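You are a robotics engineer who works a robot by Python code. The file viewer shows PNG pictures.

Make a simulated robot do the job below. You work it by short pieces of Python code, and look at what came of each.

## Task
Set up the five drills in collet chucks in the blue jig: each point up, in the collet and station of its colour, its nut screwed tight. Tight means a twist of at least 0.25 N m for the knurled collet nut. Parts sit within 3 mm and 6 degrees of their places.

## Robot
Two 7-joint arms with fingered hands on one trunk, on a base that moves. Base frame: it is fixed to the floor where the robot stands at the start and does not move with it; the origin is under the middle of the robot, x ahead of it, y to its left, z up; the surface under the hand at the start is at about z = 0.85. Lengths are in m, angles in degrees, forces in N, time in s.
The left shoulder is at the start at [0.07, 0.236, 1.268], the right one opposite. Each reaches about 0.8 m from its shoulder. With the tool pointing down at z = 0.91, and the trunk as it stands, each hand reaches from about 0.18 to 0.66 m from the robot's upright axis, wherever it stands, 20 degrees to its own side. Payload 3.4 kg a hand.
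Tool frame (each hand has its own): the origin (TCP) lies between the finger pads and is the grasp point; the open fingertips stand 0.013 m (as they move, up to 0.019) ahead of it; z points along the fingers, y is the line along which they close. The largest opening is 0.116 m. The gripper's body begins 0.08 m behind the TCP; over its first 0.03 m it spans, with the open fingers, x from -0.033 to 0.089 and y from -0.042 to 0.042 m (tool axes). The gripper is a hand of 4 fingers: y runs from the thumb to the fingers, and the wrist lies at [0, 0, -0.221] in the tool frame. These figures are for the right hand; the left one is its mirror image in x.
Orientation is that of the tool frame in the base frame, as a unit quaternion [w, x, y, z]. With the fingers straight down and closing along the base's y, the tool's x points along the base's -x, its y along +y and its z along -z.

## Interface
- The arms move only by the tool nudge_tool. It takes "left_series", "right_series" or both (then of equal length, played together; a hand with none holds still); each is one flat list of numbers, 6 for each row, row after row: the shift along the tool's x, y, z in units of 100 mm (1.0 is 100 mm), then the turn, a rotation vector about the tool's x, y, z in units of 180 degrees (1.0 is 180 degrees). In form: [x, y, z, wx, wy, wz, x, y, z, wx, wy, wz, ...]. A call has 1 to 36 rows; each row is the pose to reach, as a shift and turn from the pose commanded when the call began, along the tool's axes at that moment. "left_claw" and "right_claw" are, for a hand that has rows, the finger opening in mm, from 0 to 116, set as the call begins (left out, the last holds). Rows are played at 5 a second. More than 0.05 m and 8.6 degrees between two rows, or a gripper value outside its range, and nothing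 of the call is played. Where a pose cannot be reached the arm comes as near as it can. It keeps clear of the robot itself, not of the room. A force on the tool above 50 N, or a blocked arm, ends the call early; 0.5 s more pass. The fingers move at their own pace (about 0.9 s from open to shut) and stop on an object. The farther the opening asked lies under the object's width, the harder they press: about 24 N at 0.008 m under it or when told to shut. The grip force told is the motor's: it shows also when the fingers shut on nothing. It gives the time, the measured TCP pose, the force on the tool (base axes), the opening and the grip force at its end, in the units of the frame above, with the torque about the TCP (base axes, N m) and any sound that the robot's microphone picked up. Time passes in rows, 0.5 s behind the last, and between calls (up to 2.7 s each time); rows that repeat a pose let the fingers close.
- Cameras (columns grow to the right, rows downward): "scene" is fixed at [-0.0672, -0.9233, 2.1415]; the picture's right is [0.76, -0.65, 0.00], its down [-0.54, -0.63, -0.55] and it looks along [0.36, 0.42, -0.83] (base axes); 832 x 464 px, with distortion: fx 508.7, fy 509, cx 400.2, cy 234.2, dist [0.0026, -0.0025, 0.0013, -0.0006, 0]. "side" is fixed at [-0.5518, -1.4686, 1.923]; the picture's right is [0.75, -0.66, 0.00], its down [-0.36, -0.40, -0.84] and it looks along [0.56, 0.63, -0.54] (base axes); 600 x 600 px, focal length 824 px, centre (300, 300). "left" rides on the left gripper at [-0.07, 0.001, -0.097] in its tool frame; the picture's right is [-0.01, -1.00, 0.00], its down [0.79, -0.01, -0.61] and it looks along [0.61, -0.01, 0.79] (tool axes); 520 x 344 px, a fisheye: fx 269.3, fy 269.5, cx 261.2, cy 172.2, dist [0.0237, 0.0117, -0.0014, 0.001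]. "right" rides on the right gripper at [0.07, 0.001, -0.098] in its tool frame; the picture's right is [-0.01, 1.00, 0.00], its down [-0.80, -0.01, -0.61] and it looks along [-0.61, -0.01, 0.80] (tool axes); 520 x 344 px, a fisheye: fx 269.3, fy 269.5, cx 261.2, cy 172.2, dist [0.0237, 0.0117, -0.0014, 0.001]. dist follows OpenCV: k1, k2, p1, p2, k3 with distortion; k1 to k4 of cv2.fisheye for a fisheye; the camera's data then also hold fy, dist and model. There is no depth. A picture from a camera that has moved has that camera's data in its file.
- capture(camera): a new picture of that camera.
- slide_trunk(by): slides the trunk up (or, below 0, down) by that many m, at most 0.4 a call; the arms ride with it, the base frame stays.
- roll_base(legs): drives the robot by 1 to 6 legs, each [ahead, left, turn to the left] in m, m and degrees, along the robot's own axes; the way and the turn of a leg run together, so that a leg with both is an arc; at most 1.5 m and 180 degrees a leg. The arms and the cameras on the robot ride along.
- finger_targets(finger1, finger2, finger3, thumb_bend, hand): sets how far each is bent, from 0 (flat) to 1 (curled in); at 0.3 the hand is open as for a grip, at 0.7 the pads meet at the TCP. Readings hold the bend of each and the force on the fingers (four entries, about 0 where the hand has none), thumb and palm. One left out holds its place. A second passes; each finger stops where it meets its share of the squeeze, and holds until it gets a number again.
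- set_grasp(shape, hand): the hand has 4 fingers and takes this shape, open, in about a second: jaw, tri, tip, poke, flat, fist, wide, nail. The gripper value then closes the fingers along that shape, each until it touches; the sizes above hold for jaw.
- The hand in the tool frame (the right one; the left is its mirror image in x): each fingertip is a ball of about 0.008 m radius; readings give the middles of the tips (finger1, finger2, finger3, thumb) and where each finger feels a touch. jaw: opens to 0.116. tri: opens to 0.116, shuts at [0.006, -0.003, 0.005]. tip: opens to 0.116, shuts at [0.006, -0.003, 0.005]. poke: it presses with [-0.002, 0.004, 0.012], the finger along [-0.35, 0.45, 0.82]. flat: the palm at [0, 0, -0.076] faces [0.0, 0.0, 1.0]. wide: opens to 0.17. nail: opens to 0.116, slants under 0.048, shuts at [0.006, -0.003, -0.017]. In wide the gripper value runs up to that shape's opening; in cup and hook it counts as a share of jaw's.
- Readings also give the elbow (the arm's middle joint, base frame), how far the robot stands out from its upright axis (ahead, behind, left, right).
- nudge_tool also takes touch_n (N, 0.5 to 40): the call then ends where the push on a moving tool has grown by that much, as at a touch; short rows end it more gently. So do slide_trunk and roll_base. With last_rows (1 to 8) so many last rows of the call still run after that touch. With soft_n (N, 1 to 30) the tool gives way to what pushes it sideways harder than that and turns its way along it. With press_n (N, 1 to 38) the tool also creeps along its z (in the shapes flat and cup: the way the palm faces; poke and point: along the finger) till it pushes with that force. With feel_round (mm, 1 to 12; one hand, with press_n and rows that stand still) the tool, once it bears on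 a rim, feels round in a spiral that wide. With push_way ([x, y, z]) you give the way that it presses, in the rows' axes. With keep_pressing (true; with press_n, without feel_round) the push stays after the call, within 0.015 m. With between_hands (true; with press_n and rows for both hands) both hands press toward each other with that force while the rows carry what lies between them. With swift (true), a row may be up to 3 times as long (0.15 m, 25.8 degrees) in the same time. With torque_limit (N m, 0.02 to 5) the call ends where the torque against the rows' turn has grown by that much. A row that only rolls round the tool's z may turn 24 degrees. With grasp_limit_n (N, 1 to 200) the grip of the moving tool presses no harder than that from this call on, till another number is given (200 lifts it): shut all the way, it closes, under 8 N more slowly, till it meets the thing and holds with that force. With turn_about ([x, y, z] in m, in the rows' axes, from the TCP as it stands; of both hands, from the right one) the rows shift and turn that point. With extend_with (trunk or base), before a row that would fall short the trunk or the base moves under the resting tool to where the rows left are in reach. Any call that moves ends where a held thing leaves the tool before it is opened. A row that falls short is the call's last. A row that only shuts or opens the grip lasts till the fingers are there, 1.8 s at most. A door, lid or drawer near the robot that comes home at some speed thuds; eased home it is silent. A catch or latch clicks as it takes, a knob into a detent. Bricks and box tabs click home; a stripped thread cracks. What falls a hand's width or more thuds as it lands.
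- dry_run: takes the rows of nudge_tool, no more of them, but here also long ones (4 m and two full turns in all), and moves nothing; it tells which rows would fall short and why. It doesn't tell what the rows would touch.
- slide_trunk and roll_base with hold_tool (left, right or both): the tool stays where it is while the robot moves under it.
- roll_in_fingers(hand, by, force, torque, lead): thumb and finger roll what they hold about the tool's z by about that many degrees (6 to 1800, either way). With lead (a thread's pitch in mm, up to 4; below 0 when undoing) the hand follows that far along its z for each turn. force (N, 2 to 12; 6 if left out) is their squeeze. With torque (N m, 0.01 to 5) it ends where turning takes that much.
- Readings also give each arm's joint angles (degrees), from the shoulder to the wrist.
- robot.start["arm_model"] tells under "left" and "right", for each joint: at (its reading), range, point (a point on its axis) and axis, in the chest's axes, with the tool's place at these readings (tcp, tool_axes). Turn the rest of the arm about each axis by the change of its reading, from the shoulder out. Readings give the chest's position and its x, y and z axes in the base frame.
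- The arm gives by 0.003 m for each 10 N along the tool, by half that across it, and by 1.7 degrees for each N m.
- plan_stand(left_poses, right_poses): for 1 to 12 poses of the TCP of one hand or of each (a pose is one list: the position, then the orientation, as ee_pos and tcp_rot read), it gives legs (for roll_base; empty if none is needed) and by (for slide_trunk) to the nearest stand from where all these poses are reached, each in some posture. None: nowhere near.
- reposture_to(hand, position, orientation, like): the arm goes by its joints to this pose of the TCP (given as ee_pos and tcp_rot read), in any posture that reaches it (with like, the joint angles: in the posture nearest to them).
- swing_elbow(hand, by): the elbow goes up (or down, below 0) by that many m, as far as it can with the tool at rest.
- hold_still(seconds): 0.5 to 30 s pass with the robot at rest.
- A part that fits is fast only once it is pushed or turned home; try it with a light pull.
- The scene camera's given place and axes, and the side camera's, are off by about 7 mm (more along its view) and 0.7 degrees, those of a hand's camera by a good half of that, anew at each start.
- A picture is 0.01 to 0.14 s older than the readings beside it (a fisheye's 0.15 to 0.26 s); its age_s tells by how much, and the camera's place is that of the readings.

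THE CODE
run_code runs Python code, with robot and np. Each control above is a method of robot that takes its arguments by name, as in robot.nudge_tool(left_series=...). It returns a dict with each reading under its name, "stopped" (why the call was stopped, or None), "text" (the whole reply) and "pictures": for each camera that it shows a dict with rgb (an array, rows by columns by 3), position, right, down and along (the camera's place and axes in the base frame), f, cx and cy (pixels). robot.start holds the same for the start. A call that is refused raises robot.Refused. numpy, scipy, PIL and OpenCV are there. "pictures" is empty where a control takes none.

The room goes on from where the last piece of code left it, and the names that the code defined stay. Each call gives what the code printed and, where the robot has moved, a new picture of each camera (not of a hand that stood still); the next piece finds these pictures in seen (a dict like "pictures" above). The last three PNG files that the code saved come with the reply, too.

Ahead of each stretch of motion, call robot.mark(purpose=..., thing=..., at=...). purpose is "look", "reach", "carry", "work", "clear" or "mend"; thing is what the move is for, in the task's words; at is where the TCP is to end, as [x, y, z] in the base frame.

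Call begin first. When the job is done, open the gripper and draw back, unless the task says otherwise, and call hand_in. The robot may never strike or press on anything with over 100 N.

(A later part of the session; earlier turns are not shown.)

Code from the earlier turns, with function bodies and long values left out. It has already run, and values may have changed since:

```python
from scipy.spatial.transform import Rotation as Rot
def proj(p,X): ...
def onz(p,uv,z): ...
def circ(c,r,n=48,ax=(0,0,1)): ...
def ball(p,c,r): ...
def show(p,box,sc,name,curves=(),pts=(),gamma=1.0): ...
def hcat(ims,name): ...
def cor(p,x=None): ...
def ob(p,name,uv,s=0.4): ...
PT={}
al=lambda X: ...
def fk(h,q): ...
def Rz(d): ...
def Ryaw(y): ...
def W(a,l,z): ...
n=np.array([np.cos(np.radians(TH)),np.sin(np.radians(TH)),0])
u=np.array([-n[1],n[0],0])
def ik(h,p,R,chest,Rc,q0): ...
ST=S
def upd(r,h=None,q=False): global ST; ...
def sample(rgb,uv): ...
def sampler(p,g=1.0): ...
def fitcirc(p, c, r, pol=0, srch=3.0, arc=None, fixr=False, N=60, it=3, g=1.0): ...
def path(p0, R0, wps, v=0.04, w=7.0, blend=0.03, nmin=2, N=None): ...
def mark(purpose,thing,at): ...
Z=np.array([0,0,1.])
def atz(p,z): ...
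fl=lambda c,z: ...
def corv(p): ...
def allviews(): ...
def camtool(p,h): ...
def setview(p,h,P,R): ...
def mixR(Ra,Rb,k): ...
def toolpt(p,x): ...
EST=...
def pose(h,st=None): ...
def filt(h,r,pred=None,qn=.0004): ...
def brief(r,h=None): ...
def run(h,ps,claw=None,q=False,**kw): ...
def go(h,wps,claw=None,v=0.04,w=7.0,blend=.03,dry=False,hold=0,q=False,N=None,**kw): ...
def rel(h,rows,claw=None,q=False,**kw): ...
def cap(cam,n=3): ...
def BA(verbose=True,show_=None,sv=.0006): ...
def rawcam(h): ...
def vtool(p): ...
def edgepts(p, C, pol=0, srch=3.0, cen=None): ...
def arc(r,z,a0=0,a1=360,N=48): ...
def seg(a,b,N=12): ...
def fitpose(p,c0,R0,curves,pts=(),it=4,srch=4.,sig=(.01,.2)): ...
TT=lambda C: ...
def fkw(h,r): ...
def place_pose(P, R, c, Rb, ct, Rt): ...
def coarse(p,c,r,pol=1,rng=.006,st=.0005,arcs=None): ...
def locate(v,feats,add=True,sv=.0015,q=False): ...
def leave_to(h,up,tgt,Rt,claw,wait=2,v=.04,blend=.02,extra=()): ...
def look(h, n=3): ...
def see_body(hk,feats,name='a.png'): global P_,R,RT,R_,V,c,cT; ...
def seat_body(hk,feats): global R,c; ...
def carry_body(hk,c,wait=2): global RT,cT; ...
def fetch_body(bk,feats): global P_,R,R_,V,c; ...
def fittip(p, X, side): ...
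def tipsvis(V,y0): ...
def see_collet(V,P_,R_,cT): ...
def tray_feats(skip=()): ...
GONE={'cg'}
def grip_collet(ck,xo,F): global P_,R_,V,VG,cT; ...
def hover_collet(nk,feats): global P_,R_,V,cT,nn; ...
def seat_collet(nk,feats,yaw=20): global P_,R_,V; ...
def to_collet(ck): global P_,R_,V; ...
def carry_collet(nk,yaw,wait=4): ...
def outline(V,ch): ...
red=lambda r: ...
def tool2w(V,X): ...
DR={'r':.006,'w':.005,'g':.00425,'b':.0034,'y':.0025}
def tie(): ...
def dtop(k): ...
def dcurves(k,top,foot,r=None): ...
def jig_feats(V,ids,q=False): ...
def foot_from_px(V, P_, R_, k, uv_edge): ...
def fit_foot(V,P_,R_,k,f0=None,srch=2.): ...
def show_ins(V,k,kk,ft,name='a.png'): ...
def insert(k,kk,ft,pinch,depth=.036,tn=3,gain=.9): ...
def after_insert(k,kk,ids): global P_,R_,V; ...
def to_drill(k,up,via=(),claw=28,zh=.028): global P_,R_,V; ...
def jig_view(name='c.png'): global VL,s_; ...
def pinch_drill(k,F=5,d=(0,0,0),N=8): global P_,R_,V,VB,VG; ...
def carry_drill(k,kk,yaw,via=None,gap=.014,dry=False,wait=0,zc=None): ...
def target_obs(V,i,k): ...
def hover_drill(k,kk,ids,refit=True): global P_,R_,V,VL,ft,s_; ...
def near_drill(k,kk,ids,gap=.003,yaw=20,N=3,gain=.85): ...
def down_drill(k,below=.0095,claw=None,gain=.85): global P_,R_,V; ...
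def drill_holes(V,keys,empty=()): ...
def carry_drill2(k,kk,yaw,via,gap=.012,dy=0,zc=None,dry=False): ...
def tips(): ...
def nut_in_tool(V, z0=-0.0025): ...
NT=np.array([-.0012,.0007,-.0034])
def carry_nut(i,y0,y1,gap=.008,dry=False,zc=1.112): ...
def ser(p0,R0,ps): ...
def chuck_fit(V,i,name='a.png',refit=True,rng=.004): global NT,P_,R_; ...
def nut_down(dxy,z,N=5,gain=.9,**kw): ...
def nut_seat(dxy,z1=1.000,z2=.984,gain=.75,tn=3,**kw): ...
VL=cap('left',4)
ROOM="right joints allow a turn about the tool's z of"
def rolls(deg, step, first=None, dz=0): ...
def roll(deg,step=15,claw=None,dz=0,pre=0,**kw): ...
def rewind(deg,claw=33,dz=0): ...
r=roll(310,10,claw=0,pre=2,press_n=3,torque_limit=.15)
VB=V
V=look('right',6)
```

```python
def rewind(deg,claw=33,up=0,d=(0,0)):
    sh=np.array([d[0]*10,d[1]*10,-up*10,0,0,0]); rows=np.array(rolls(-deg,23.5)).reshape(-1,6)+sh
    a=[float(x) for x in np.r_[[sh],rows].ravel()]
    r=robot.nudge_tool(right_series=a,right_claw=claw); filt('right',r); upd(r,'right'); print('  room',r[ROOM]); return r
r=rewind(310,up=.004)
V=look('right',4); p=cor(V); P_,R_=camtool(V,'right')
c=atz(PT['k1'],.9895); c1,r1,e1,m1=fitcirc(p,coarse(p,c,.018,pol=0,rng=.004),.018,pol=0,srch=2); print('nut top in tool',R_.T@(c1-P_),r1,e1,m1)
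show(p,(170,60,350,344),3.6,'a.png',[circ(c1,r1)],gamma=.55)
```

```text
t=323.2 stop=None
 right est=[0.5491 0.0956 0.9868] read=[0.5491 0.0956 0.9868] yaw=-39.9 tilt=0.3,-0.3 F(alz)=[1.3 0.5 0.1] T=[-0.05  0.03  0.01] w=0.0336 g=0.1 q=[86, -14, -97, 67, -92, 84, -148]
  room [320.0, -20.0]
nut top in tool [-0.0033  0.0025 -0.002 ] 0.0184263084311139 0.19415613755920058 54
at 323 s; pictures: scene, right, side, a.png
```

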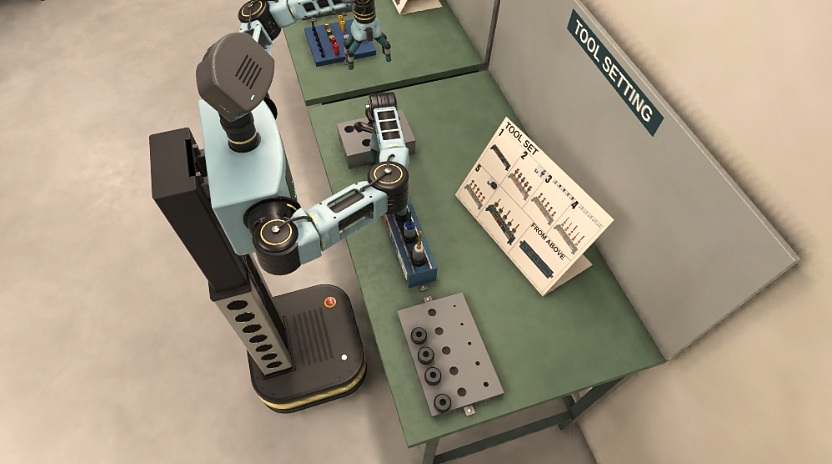

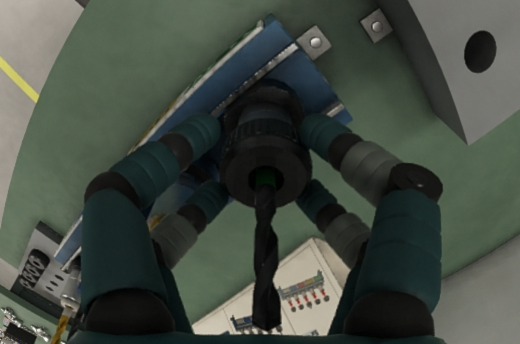

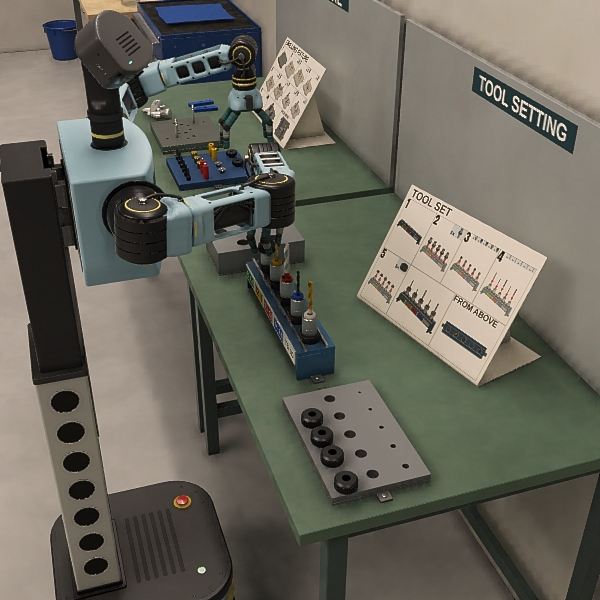

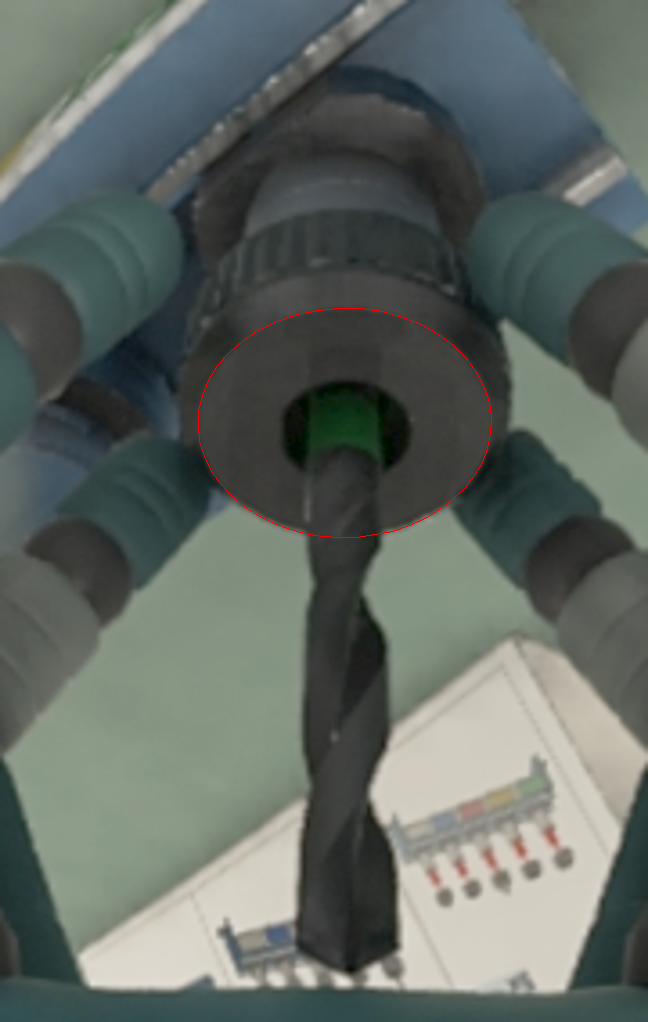

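```python
def nut_pose(V,z0=None,q=False,pol=0):
    p=cor(V); P_,R_=camtool(V,'right'); c=P_+R_@(NT if z0 is None else np.array([NT[0],NT[1],z0]))
    c=coarse(p,c,.01805,pol=pol,rng=.005)
    for it in range(2):
        c1,r1,e1,m1=fitcirc(p,c,.01805,pol=pol,srch=2); c=p['position']+(c1-p['position'])*.01805/r1
    t=R_.T@(c-P_)
    if not q: print('  nut top in tool',t.round(4),'base z',round(c[2],4),round(e1,2),m1)
    return t
def roll(deg,step=15,claw=None,pre=0,d=(0,0,0),**kw):
    sh=np.r_[np.array(d)*10,0,0,0]; rows=np.array(rolls(deg,step)).reshape(-1,6)+sh
    a={'right_series':[float(x) for x in np.r_[np.tile(sh,(pre,1)),rows].ravel()]}
    if claw is not None: a['right_claw']=claw
    R0=pose('right',ST)[1]; y0=ST['right_joint angles'][6]; z0=ST['right_ee_pos'][2]; t0=ST['t']
    r=robot.nudge_tool(**a,**kw); filt('right',r); upd(r,'right')
    t=np.degrees(Rot.from_matrix(R0.T@pose('right',r)[1]).as_rotvec()[2]); dq=r['right_joint angles'][6]-y0; t+=360*round((dq-t)/360)
    r['turned']=t
    print('  turned',round(t,1),'dz',round((r['right_ee_pos'][2]-z0)*1000,1),'room',r[ROOM],[l for l in r['text'].split('\n') if 'sound' in l or 'heard' in l or 'micro' in l]); tips(); return r
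t=nut_pose(V)
r=roll(310,10,claw=0,pre=2,d=(.9*(t[0]-NT[0]),.9*(t[1]-NT[1]),0),press_n=2,torque_limit=.15)
VB=V; V=look('right',6); nut_pose(V); hcat([show(v,(170,60,350,344),3.6,None,gamma=.55) for v in (VB,V)],'a.png')
```

```text
nut top in tool [-0.0017  0.0025 -0.0039] base z 0.9914 0.19 54
t=330.5 stop=None
 right est=[0.5496 0.0961 0.9852] read=[0.5496 0.0961 0.9852] yaw=10.1 tilt=0.0,-0.3 F(alz)=[ 0.  -3.4  1.6] T=[-0.01 -0.02  0.08] w=0.0223 g=13.8 q=[84, -14, -95, 66, -94, 84, 161]
  turned 310.0 dz -1.6 room [10.0, -330.0] []
  tips [[0.0193, 0.017, 0.0043], [-0.0185, 0.0191, 0.0042], [-0.0192, -0.0174, 0.0041], [0.0184, -0.0162, 0.0038]] 
  ff [14.4, 12.7, 16.8, 0.0, 12.6, 0.0] 
  touch [[0.0155, 0.0134, 0.0045], [-0.0148, 0.0157, 0.0038], [-0.0152, -0.0137, 0.0039], [0.0143, -0.0127, 0.0021]]
  nut top in tool [-0.0011  0.0003 -0.0049] base z 0.9898 0.09 53
at 330 s; pictures: scene, right, side, a.png
```

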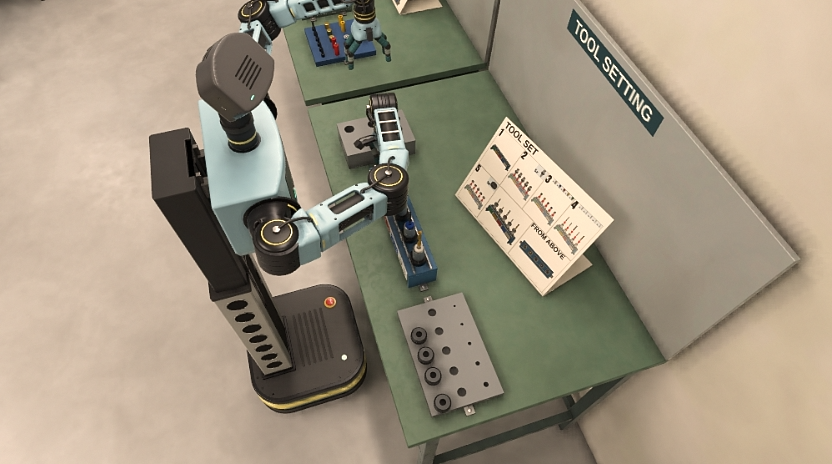

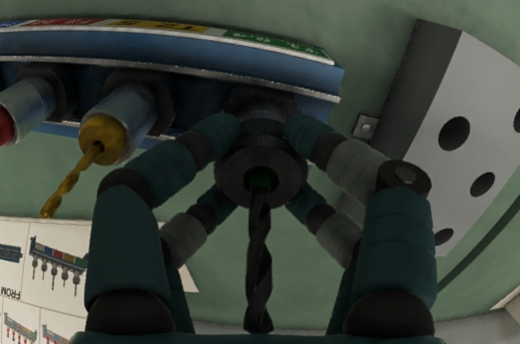

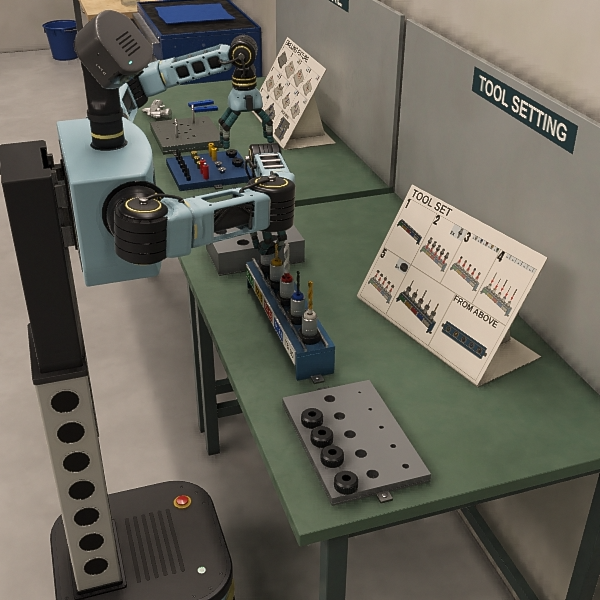

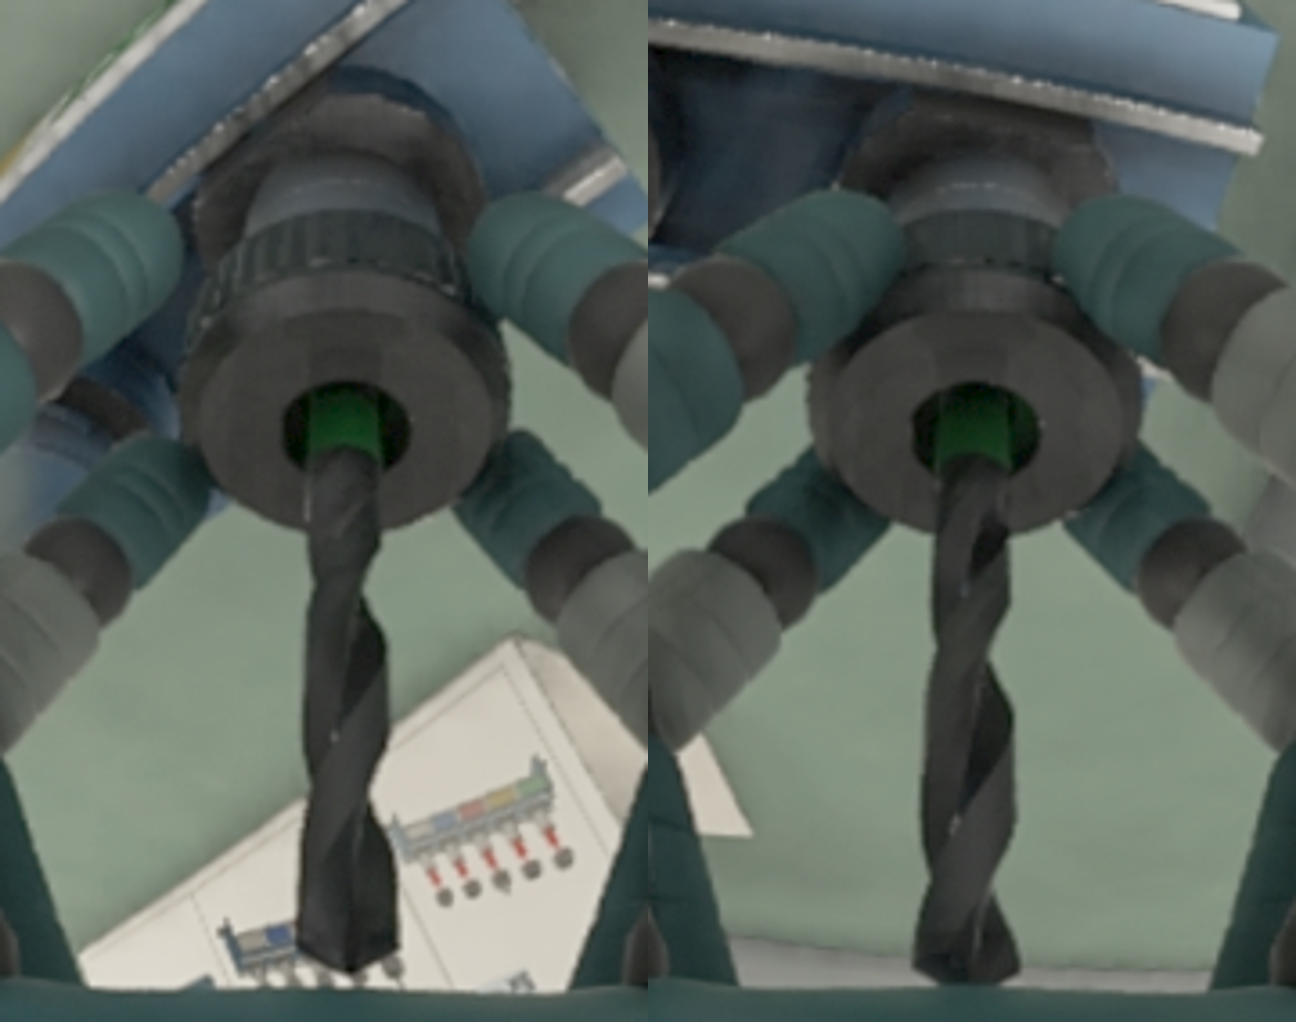

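```python
def stroke(back,fwd,step=10,up=.002,tl=.15,zt=-.0025,pn=2):
    global V,VB
    rewind(back,up=up); V=look('right',4); t=nut_pose(V)
    r=roll(fwd,step,claw=0,pre=2,d=(.9*(t[0]-NT[0]),.9*(t[1]-NT[1]),0),press_n=pn,torque_limit=tl)
    VB=V; V=look('right',6); nut_pose(V); hcat([show(v,(170,60,350,344),3.6,None,gamma=.55) for v in (VB,V)],'a.png'); return r
r=stroke(310,310,up=.003)
```

```text
t=334.2 stop=None
 right est=[0.5503 0.0967 0.9866] read=[0.5503 0.0967 0.9866] yaw=-40.0 tilt=0.0,-0.2 F(alz)=[0.7 0.4 0.6] T=[-0.03 -0.01  0.01] w=0.0324 g=0.1 q=[87, -14, -98, 67, -90, 83, -149]
  room [320.0, -20.0]
  nut top in tool [-0.0012  0.0007 -0.0019] base z 0.9896 0.18 55
t=341.5 stop=stopped in row 29 (right hand): the torque grew by the amount asked; the commanded pose is now the measured one
 right est=[0.5507 0.0958 0.9855] read=[0.5507 0.0958 0.9855] yaw=79.1 tilt=-0.2,-0.5 F(alz)=[ 0.2 -1.4 -0.7] T=[-0.04 -0.02 -0.24] w=0.0214 g=14.2 q=[87, -15, -98, 67, -90, 82, 92]
 extra: {'stopped in row 29 (right hand)': 'the torque grew by the amount asked; the commanded pose is now the measured one'}
  turned 240.9 dz -1.1 room [80.0, -260.0] []
  tips [[0.0191, 0.0175, 0.0041], [-0.0188, 0.0184, 0.0038], [-0.0182, -0.0194, 0.0044], [0.019, -0.016, 0.0042]] 
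  ff [18.4, 18.0, 16.9, 0.0, 14.7, 0.0] 
  touch [[0.0156, 0.0131, 0.0038], [-0.015, 0.0156, 0.0037], [-0.0163, -0.0151, 0.0049], [0.015, -0.0127, 0.0026]]
  nut top in tool [-0.0013 -0.0002 -0.0036] base z 0.9888 0.16 52
at 342 s; pictures: scene, right, side, a.png
```

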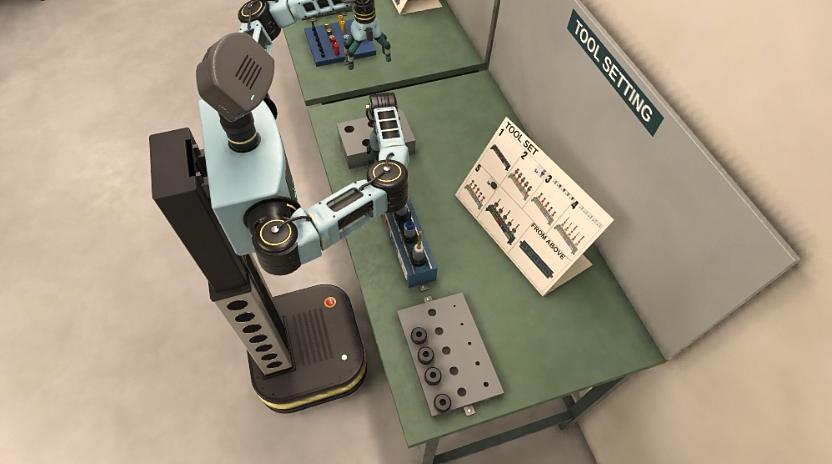

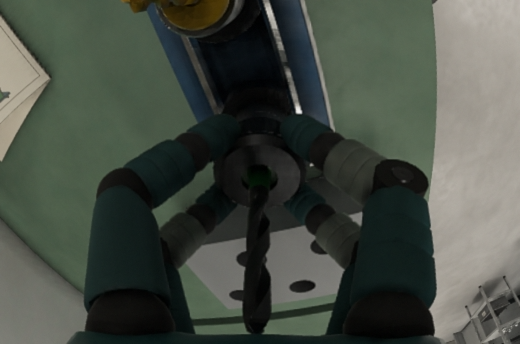

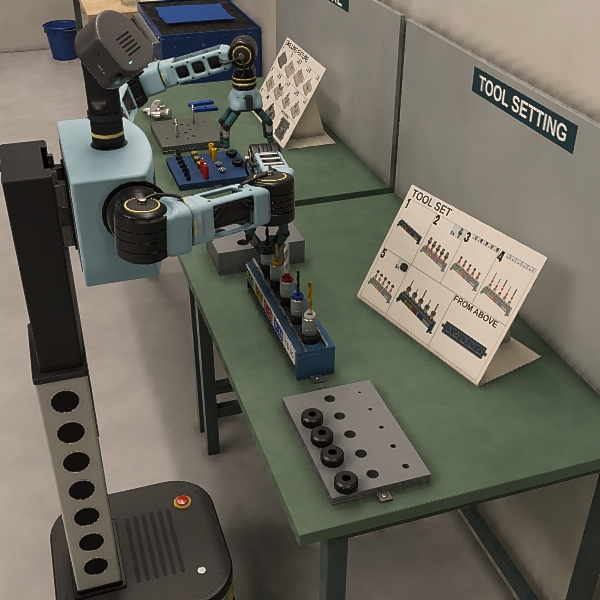

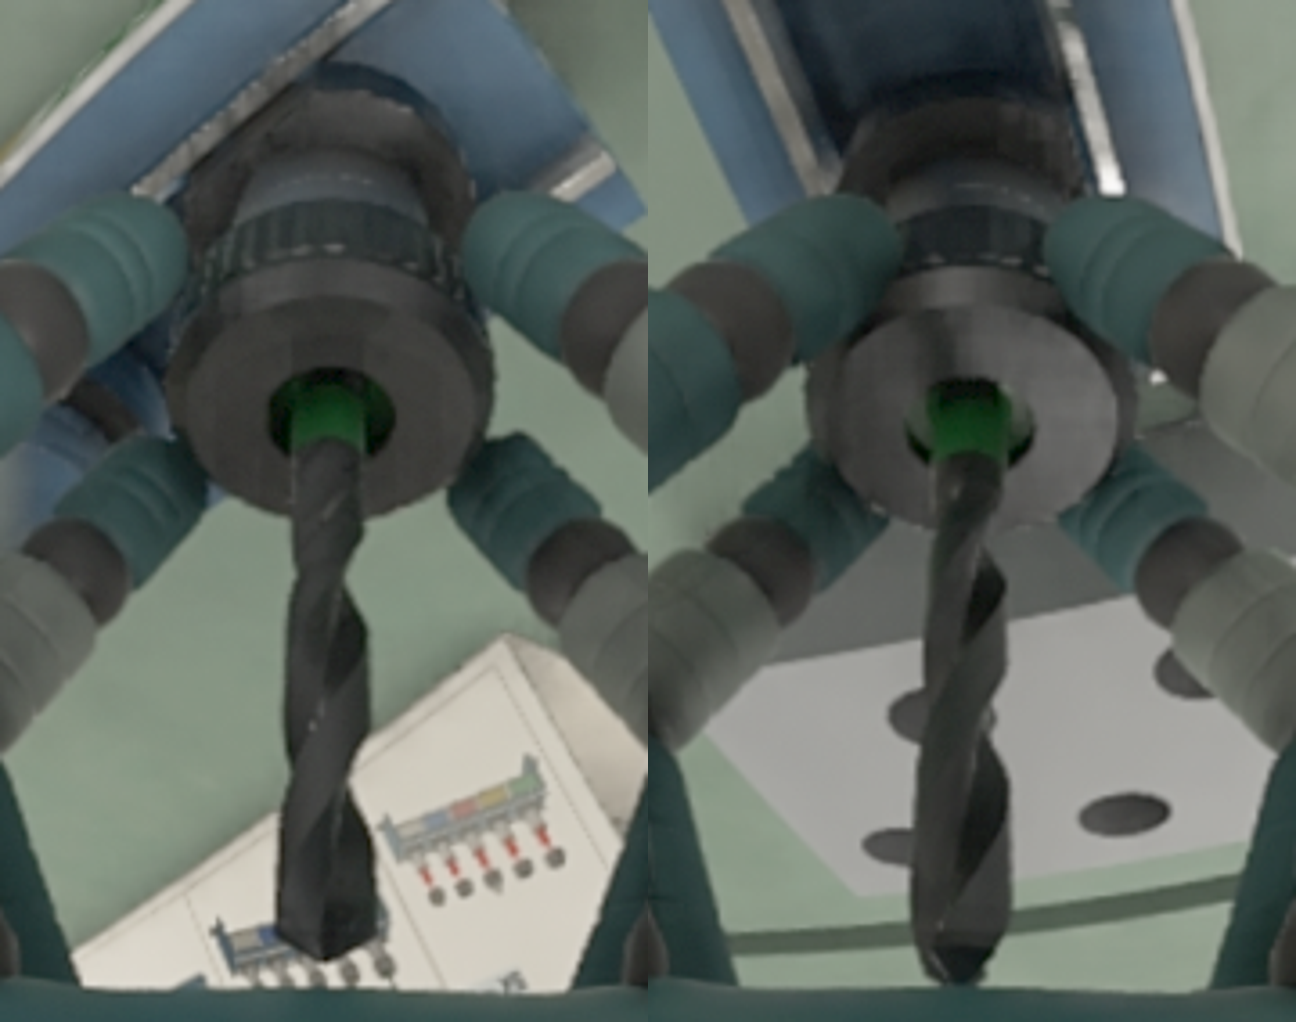

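```python
def Tz(): return ST['right_ft_torque'][2]
def nip(deg,N=3,**kw):
    R0=pose('right',ST)[1]
    r=robot.nudge_tool(right_series=[float(x) for j in range(N) for x in (0,0,0,0,0,deg*(j+1)/N/180)],**kw); filt('right',r); upd(r,'right',q=True)
    ts=[Tz()]+[robot.capture(camera='scene')['right_ft_torque'][2] for j in range(3)]
    print('  +%.1f'%deg,'q7',r['right_joint angles'][6],'T',ts,'stop',r['stopped'],'F',r['right_force'],'ff',r['right_finger forces'],[l for l in r['text'].split('\n') if 'sound' in l or 'heard' in l or 'micro' in l]); return np.mean(ts)
T=Tz(); tot=0
for j in range(5):
    T=nip(5,N=2,torque_limit=.7); tot+=5
    if T>.3 or ST['stopped']: break
print(tot); tips()
```

```text
Traceback (most recent call last):
  File "code114", line 9, in <module>
    T=nip(5,N=2,torque_limit=.7); tot+=5
  File "code114", line 5, in nip
    ts=[Tz()]+[robot.capture(camera='scene')['right_ft_torque'][2] for j in range(3)]
               ~~~~~~~~~~~~~~~~~~~~~~~~~~~~~^^^^^^^^^^^^^^^^^^^
KeyError: 'right_ft_torque'
at 343 s; pictures: scene, right, side
```

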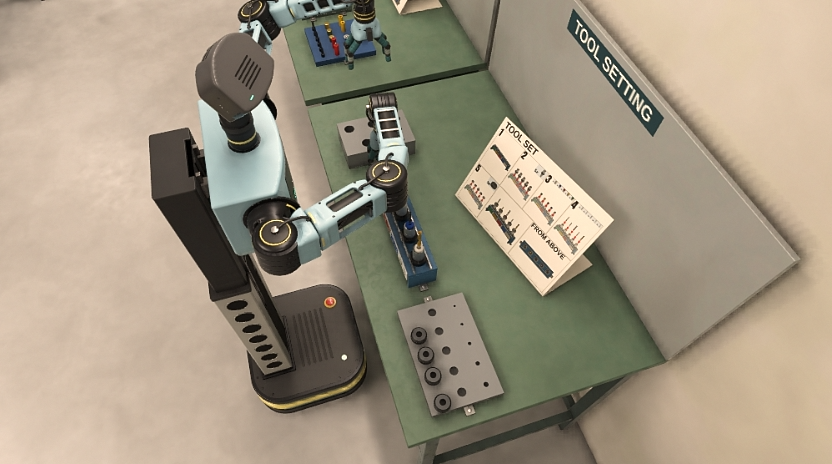

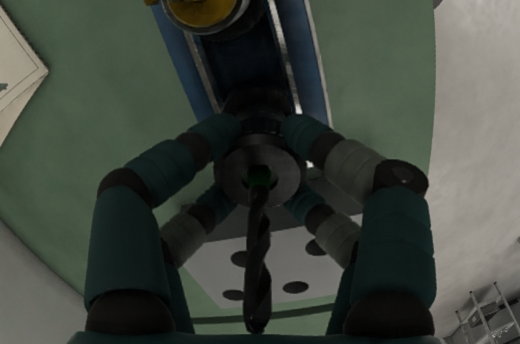

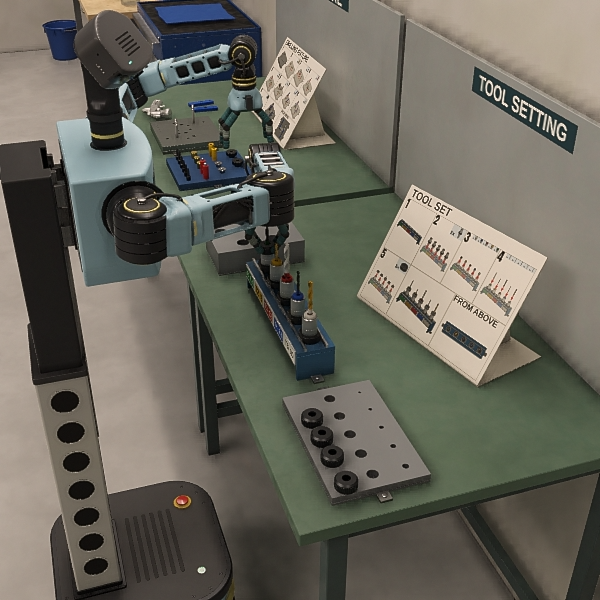

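```python
def snd(r): return [l for l in r['text'].split('\n') if 'sound' in l or 'heard' in l or 'micro' in l]
def nip(deg,N=3,**kw):
    r=robot.nudge_tool(right_series=[float(x) for j in range(N) for x in (0,0,0,0,0,deg*(j+1)/N/180)],**kw); filt('right',r); upd(r,'right',q=True)
    print('  +%.1f'%deg,'t',r['t'],'q7',r['right_joint angles'][6],'T',Tz(),'stop',r['stopped'],'F',r['right_force'],'ff',r['right_finger forces'],snd(r)); return Tz()
print(ST['t'],ST['right_joint angles'][6],Tz(),ST['stopped'])
T=Tz(); tot=5
for j in range(5):
    if T>.3 or ST['stopped']: break
    T=nip(5,N=2,torque_limit=.7); tot+=5
print(tot); tips()
```

```text
342.6 96.8 0.06 None
  +5.0 t 343.6 q7 101.7 T 0.34 stop None F [-0.3, -0.3, 2.1] ff [20.2, 13.1, 20.4, 0.0, 11.9, 0.0] []
10
  tips [[0.0193, 0.0156, 0.0039], [-0.0188, 0.0184, 0.0038], [-0.0185, -0.0179, 0.004], [0.019, -0.016, 0.0042]] 
  ff [20.2, 13.1, 20.4, 0.0, 11.9, 0.0] 
  touch [[0.0153, 0.012, 0.0035], [-0.0151, 0.015, 0.0031], [-0.0155, -0.0148, 0.0038], [0.0148, -0.0127, 0.004]]
at 344 s; pictures: scene, right, side
```

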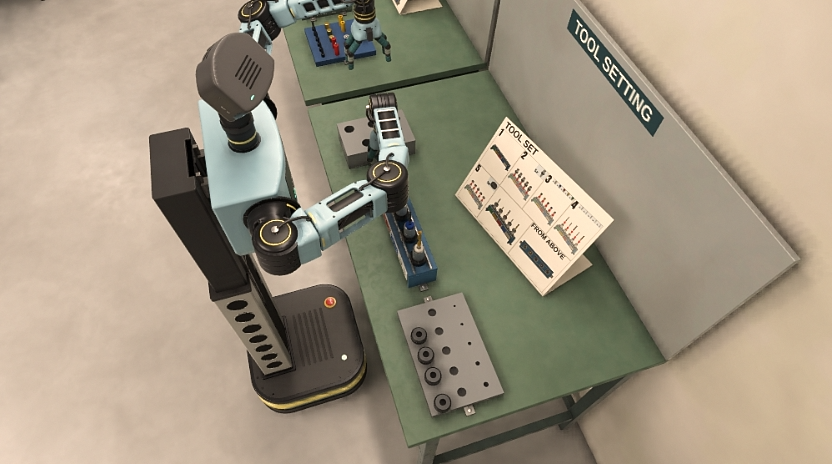

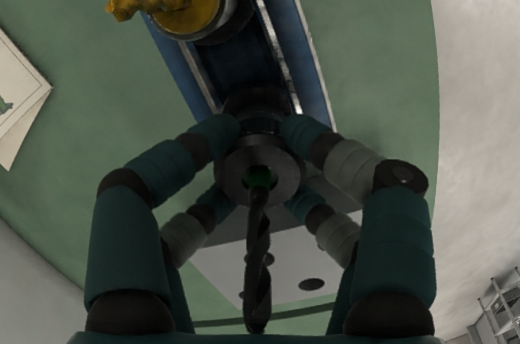

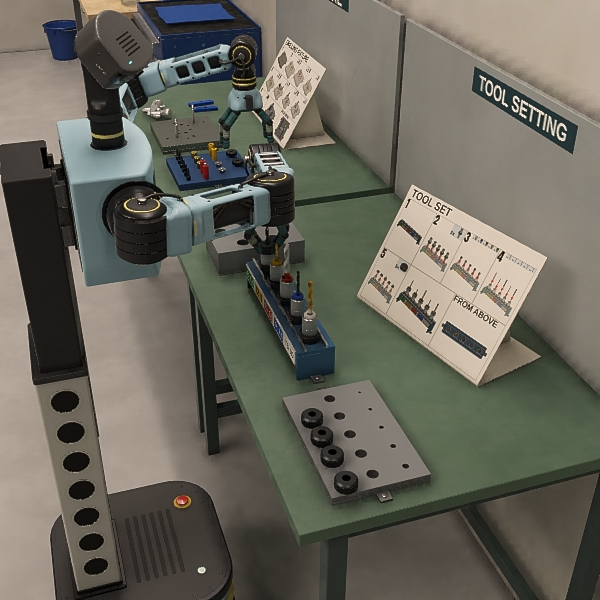

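```python
T=nip(2,N=2,torque_limit=.4)
V=look('right',6); t=nut_pose(V); p=cor(V); P_,R_=camtool(V,'right')
# where the green tip and the palm's outline lie in the tool
def ray_at_x(uv,x=-.0012):
    a=onz(p,np.array([uv],float),P_[2])[0]; o=p['position']; A=R_.T@(a-P_); O=R_.T@(o-P_); return O+(A-O)*(x-O[0])/(A[0]-O[0])
print('camera in tool',R_.T@(p['position']-P_))
for uv in [(256,333.5),(260,335)]: print(uv,[ray_at_x(uv,x).round(4) for x in(-.0012,.02,.032)])
show(V,(200,270,320,344),8,'a.png',gamma=.5)
```

```text
+2.0 t 344.6 q7 103.4 T 0.43 stop None F [0.0, -1.4, 2.1] ff [21.7, 12.2, 22.7, 0.0, 12.5, 0.0] []
  nut top in tool [-0.0015 -0.0002 -0.0034] base z 0.9894 0.17 53
camera in tool [ 0.0733  0.0012 -0.0963]
(256, 333.5) [array([-0.0012, -0.0007, -0.0711]), array([ 0.02  , -0.0001, -0.0783]), array([ 0.032 ,  0.0002, -0.0824])]
(260, 335) [array([-0.0012,  0.0004, -0.0716]), array([ 0.02  ,  0.0006, -0.0786]), array([ 0.032 ,  0.0008, -0.0826])]
at 345 s; pictures: scene, side, a.png
```

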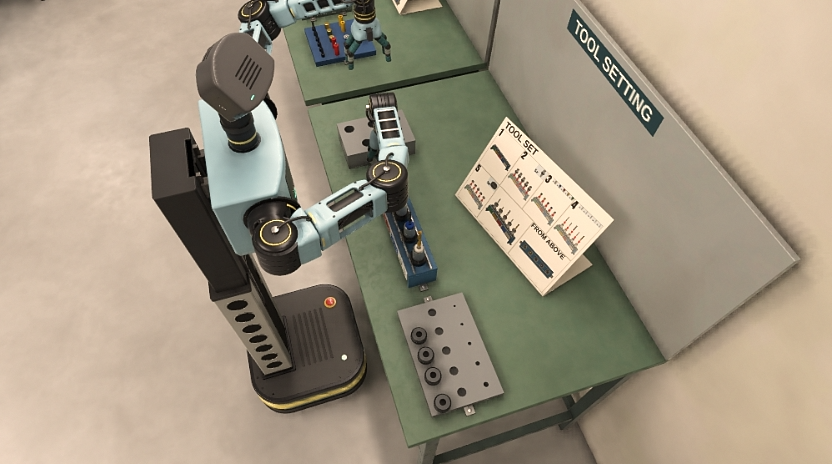

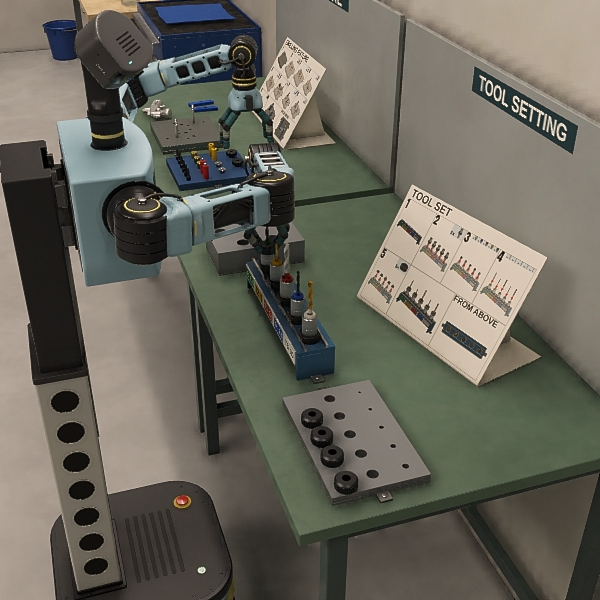

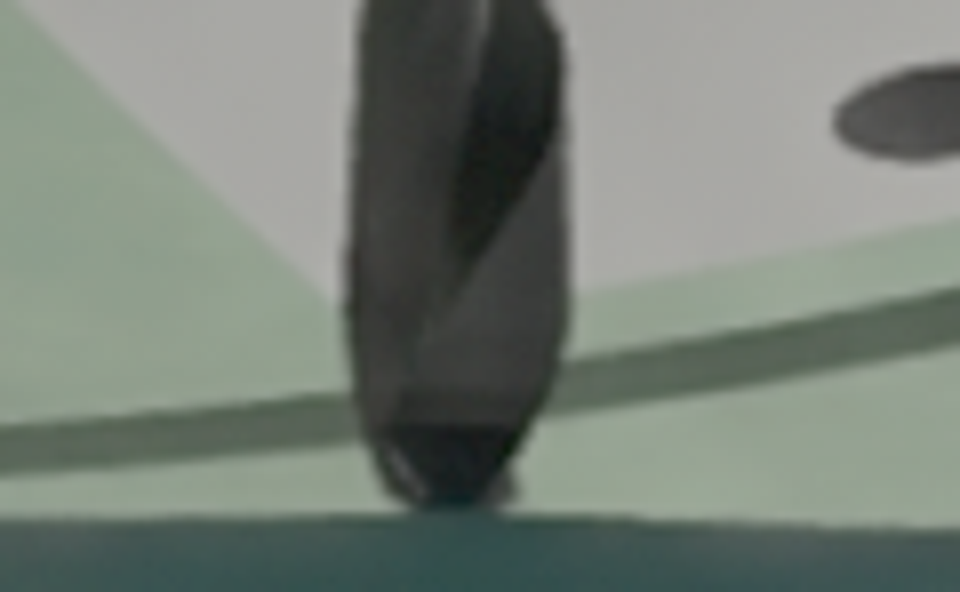

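```python
VL1=VL; VL=cap('left',6); s_=cap('side',4); c_=cap('scene',4)
def cambox(P,R,h=.0125,D=.025,off=0):
    o=np.array([.07,.001,-.098]); ax=np.array([-.61,0,.79]); dn=np.array([-.79,0,-.61]); rt=np.array([0,1.,0])
    f=[o+ax*off+dn*a*h+rt*b*h for a,b in((1,1),(1,-1),(-1,-1),(-1,1),(1,1))]; g=[x-ax*D for x in f]
    return [np.array([P+R@x for x in f]),np.array([P+R@x for x in g])]+[np.array([P+R@f[i],P+R@g[i]]) for i in range(4)]
def palm(P,R,z): return np.array([P+R@np.array([a*.033,b*.042,z]) for a,b in((1,1),(1,-1),(-1,-1),(-1,1),(1,1))])
Pa,Ra=pose('right',VL1['st']); Pb,Rb=pose('right',ST)
hcat([show(cor(VL1),(170,260,290,344),6,None,cambox(Pa,Ra)+[palm(Pa,Ra,-.076)],gamma=.7),show(cor(VL),(170,230,330,344),4.4,None,cambox(Pb,Rb)+[palm(Pb,Rb,-.076)],gamma=.7)],'a.png')
hcat([show(cor(s_),(230,160,320,290),8,None,cambox(Pb,Rb),gamma=.7),show(cor(c_),(350,100,430,200),8,None,cambox(Pb,Rb),gamma=.7)],'b.png')
```

```text
at 345 s; pictures: a.png, b.png
```

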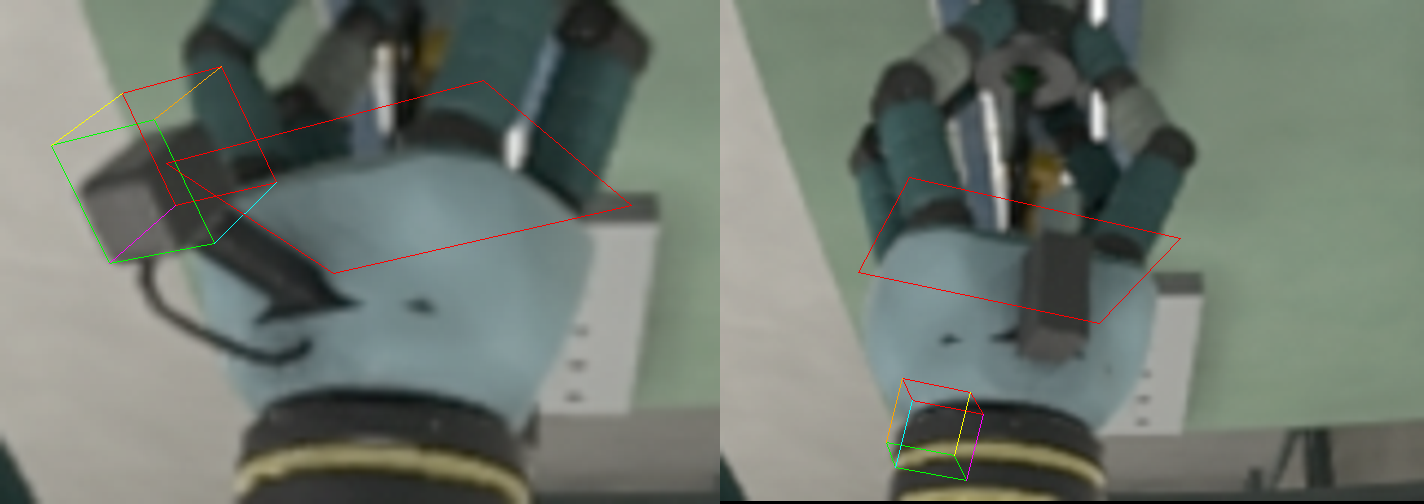

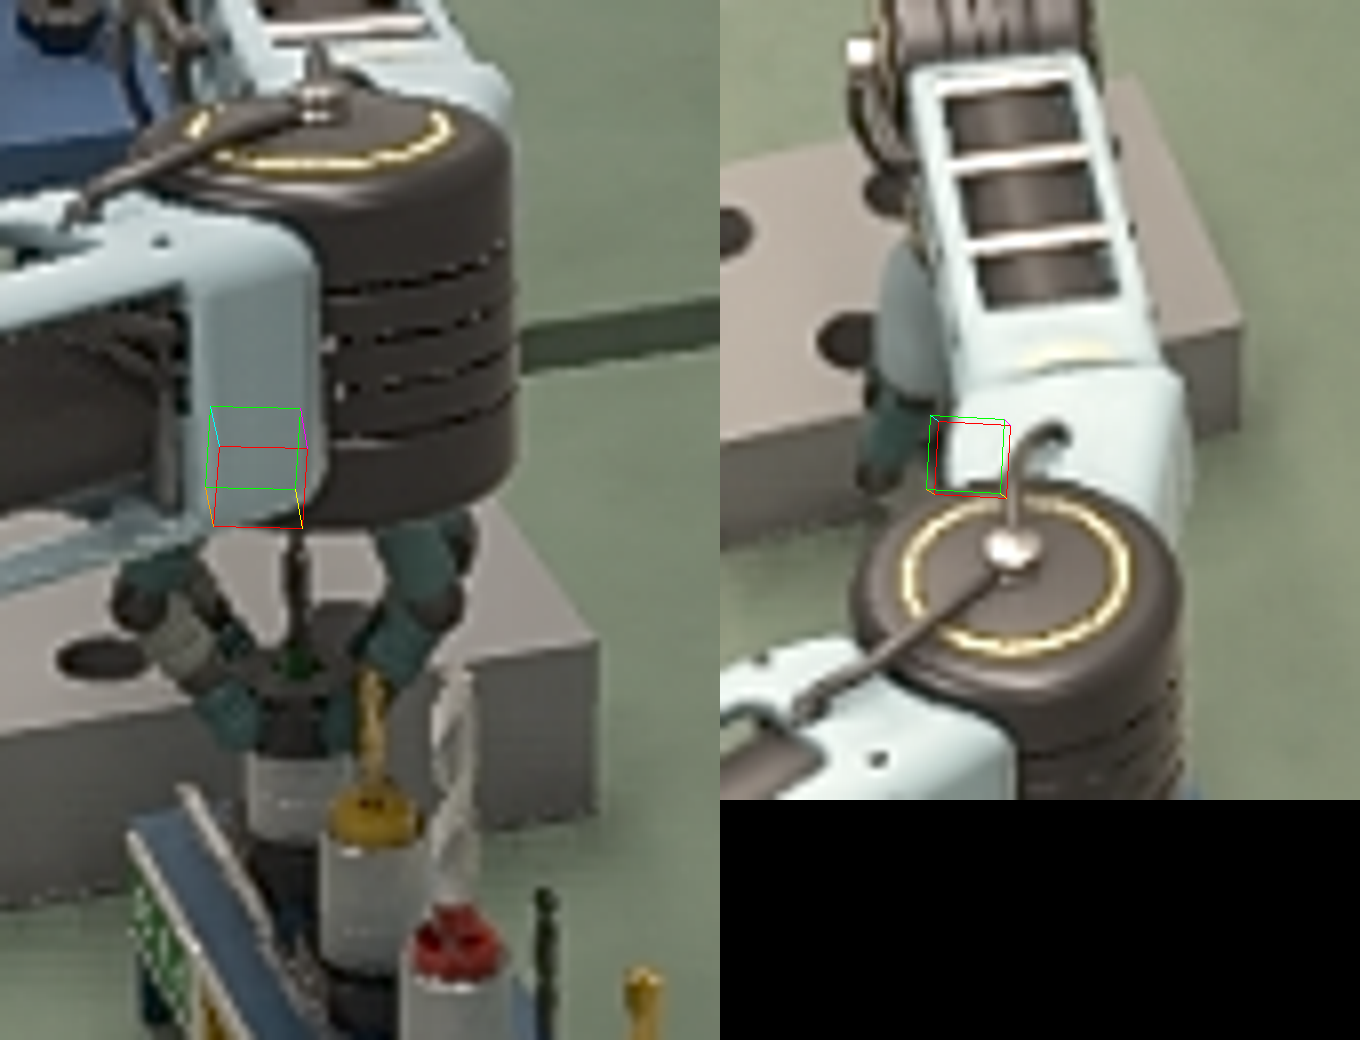

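```python
def tray_loc(V,j,q=False):
    global P_,R_
    p=cor(V); F=[]
    for k,rr in [('nut%d'%i,.0081) for i in range(1,6) if 'nut%d'%i not in GONE]+[('e%d'%i,.0112) for i in range(1,6)]+[('db'+k,DR[k]+.0004) for k in 'rwgby']:
        uv=proj(p,PT[k])[0]; d=PT[k]-p['position']
        if 20<uv[0]<500 and 12<uv[1]<(200 if k=='nut%d'%j else 110): F.append((k,rr))
    P_,R_=locate(V,F,sv=.001,q=q); EST['right']=[P_,R_,.0006**2]
    print('  nut in tool',(R_.T@(PT['nut%d'%j]-P_)).round(4))
def to_nut(j,ymid=None,claw=34,up=1.105,wait=2):
    global V
    p0,R0=pose('right'); hov=PT['nut%d'%j]+Z*.038; y0=np.degrees(np.arctan2(-R0[:,0]@u,-R0[:,0]@n))%360
    ym=90+(y0-90)*.35 if ymid is None else ymid
    wps=[(atz(p0,up),R0),(W(.50,min(-.27,al(hov)[0][1]+.12),up-.01),Ryaw(ym)),(hov,Ryaw(90))]
    r=go('right',wps+[(hov-Z*.04,Ryaw(90))],dry=True,blend=.03)
    if 'every row' not in r['text']: return
    mark('clear','tight nut',atz(p0,up)); mark('reach','next nut',PT['nut%d'%j])
    run('right',[(p0,R0)]*wait+path(p0,R0,wps,v=.042,w=8,blend=.03),claw=claw)
    V=look('right',5); tray_loc(V,j)
def down_nut(j,zt=.0005,gain=.85):
    global V
    tg=PT['nut%d'%j]+Z*zt-atz(Ryaw(90)@NT,0); tg=tg+(1-gain)*atz(P_-tg,0)
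    go('right',[(tg,Ryaw(90))],N=5)
    V=look('right',4); tray_loc(V,j)
to_nut(2,wait=1)
```

```text
22 rows: every row is in reach
 (estimate reset, off by [-7.6  5.5 -5.9] )
t=350.9 stop=None
 right est=[ 0.4797 -0.4113  0.9211] read=[ 0.4797 -0.4113  0.9211] yaw=89.2 tilt=-0.2,0.4 F(alz)=[0.2 0.3 0.3] T=[ 0.01  0.04 -0.02] w=0.0360 g=0.0 q=[72, 90, -97, 127, -106, 69, 40]
  nut2 [ 0.4 -0.4  0. ] 0.008 0.09 60 True
  nut3 [ 0.2 -0.2  0. ] 0.008 0.1 60 True
  e3 [ 0.2 -0.1  0. ] 0.0112 0.1 60 True
  dbg [-0.4 -0.   0. ] 0.0045 0.01 60 True
  nut in tool [ 0.0019 -0.0093  0.0328]
at 351 s; pictures: scene, right, side
```

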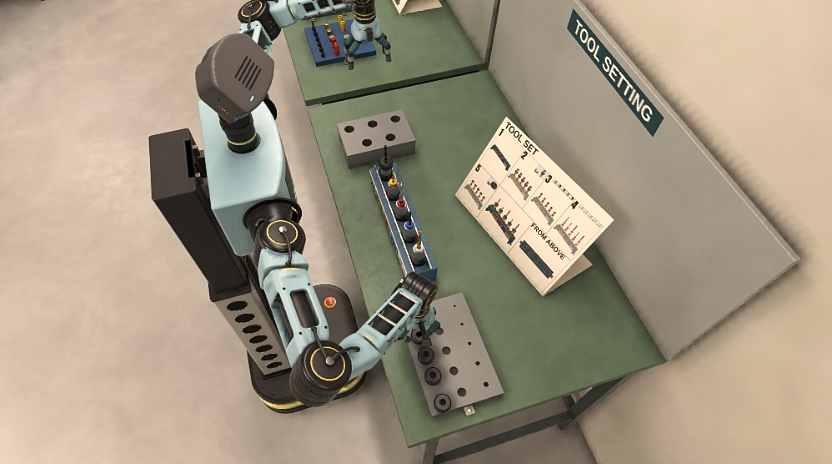

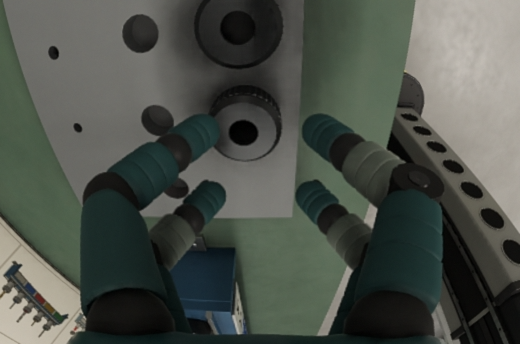

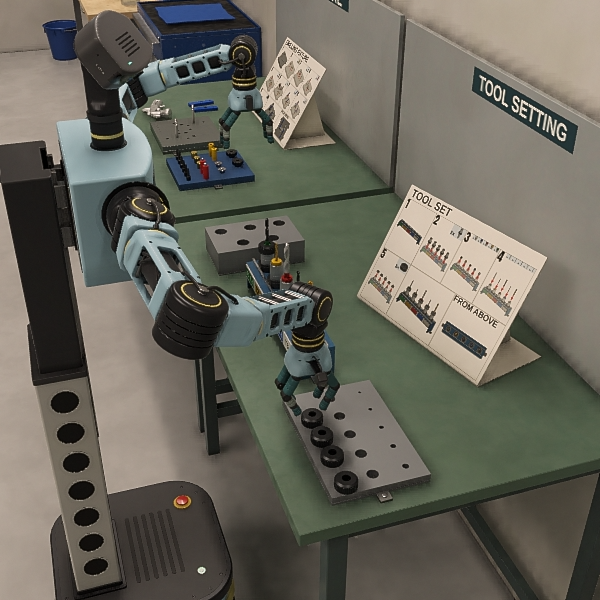

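```python
def down_nut(j,zt=.0005,gain=.9):
    global V
    tg=PT['nut%d'%j]+Z*zt-atz(Ryaw(90)@NT,0); tg=tg+(1-gain)*atz(P_-tg,0)
    go('right',[(tg+Z*.02,Ryaw(90)),(tg,Ryaw(90))],N=5,blend=.008)
    V=look('right',4); tray_loc(V,j)
down_nut(2)
```

```text
t=352.4 stop=None
 right est=[ 0.4888 -0.4137  0.8894] read=[ 0.4895 -0.4133  0.8893] yaw=89.9 tilt=0.0,-0.0 F(alz)=[-0.   0.8 -0.9] T=[-0.   -0.02  0.  ] w=0.0360 g=0.2 q=[68, 85, -99, 121, -108, 66, 40]
  nut2 [-0.5 -1.4  0. ] 0.0079 0.1 60 True
  nut3 [-0.5 -0.5  0. ] 0.008 0.19 60 True
  e3 [-1.3 -0.4  0. ] 0.011 0.1 60 True
  dbg [-2.2 -0.3  0. ] 0.0046 0.09 60 True
  nut in tool [0.0004 0.0015 0.0024]
at 352 s; pictures: scene, right, side
```

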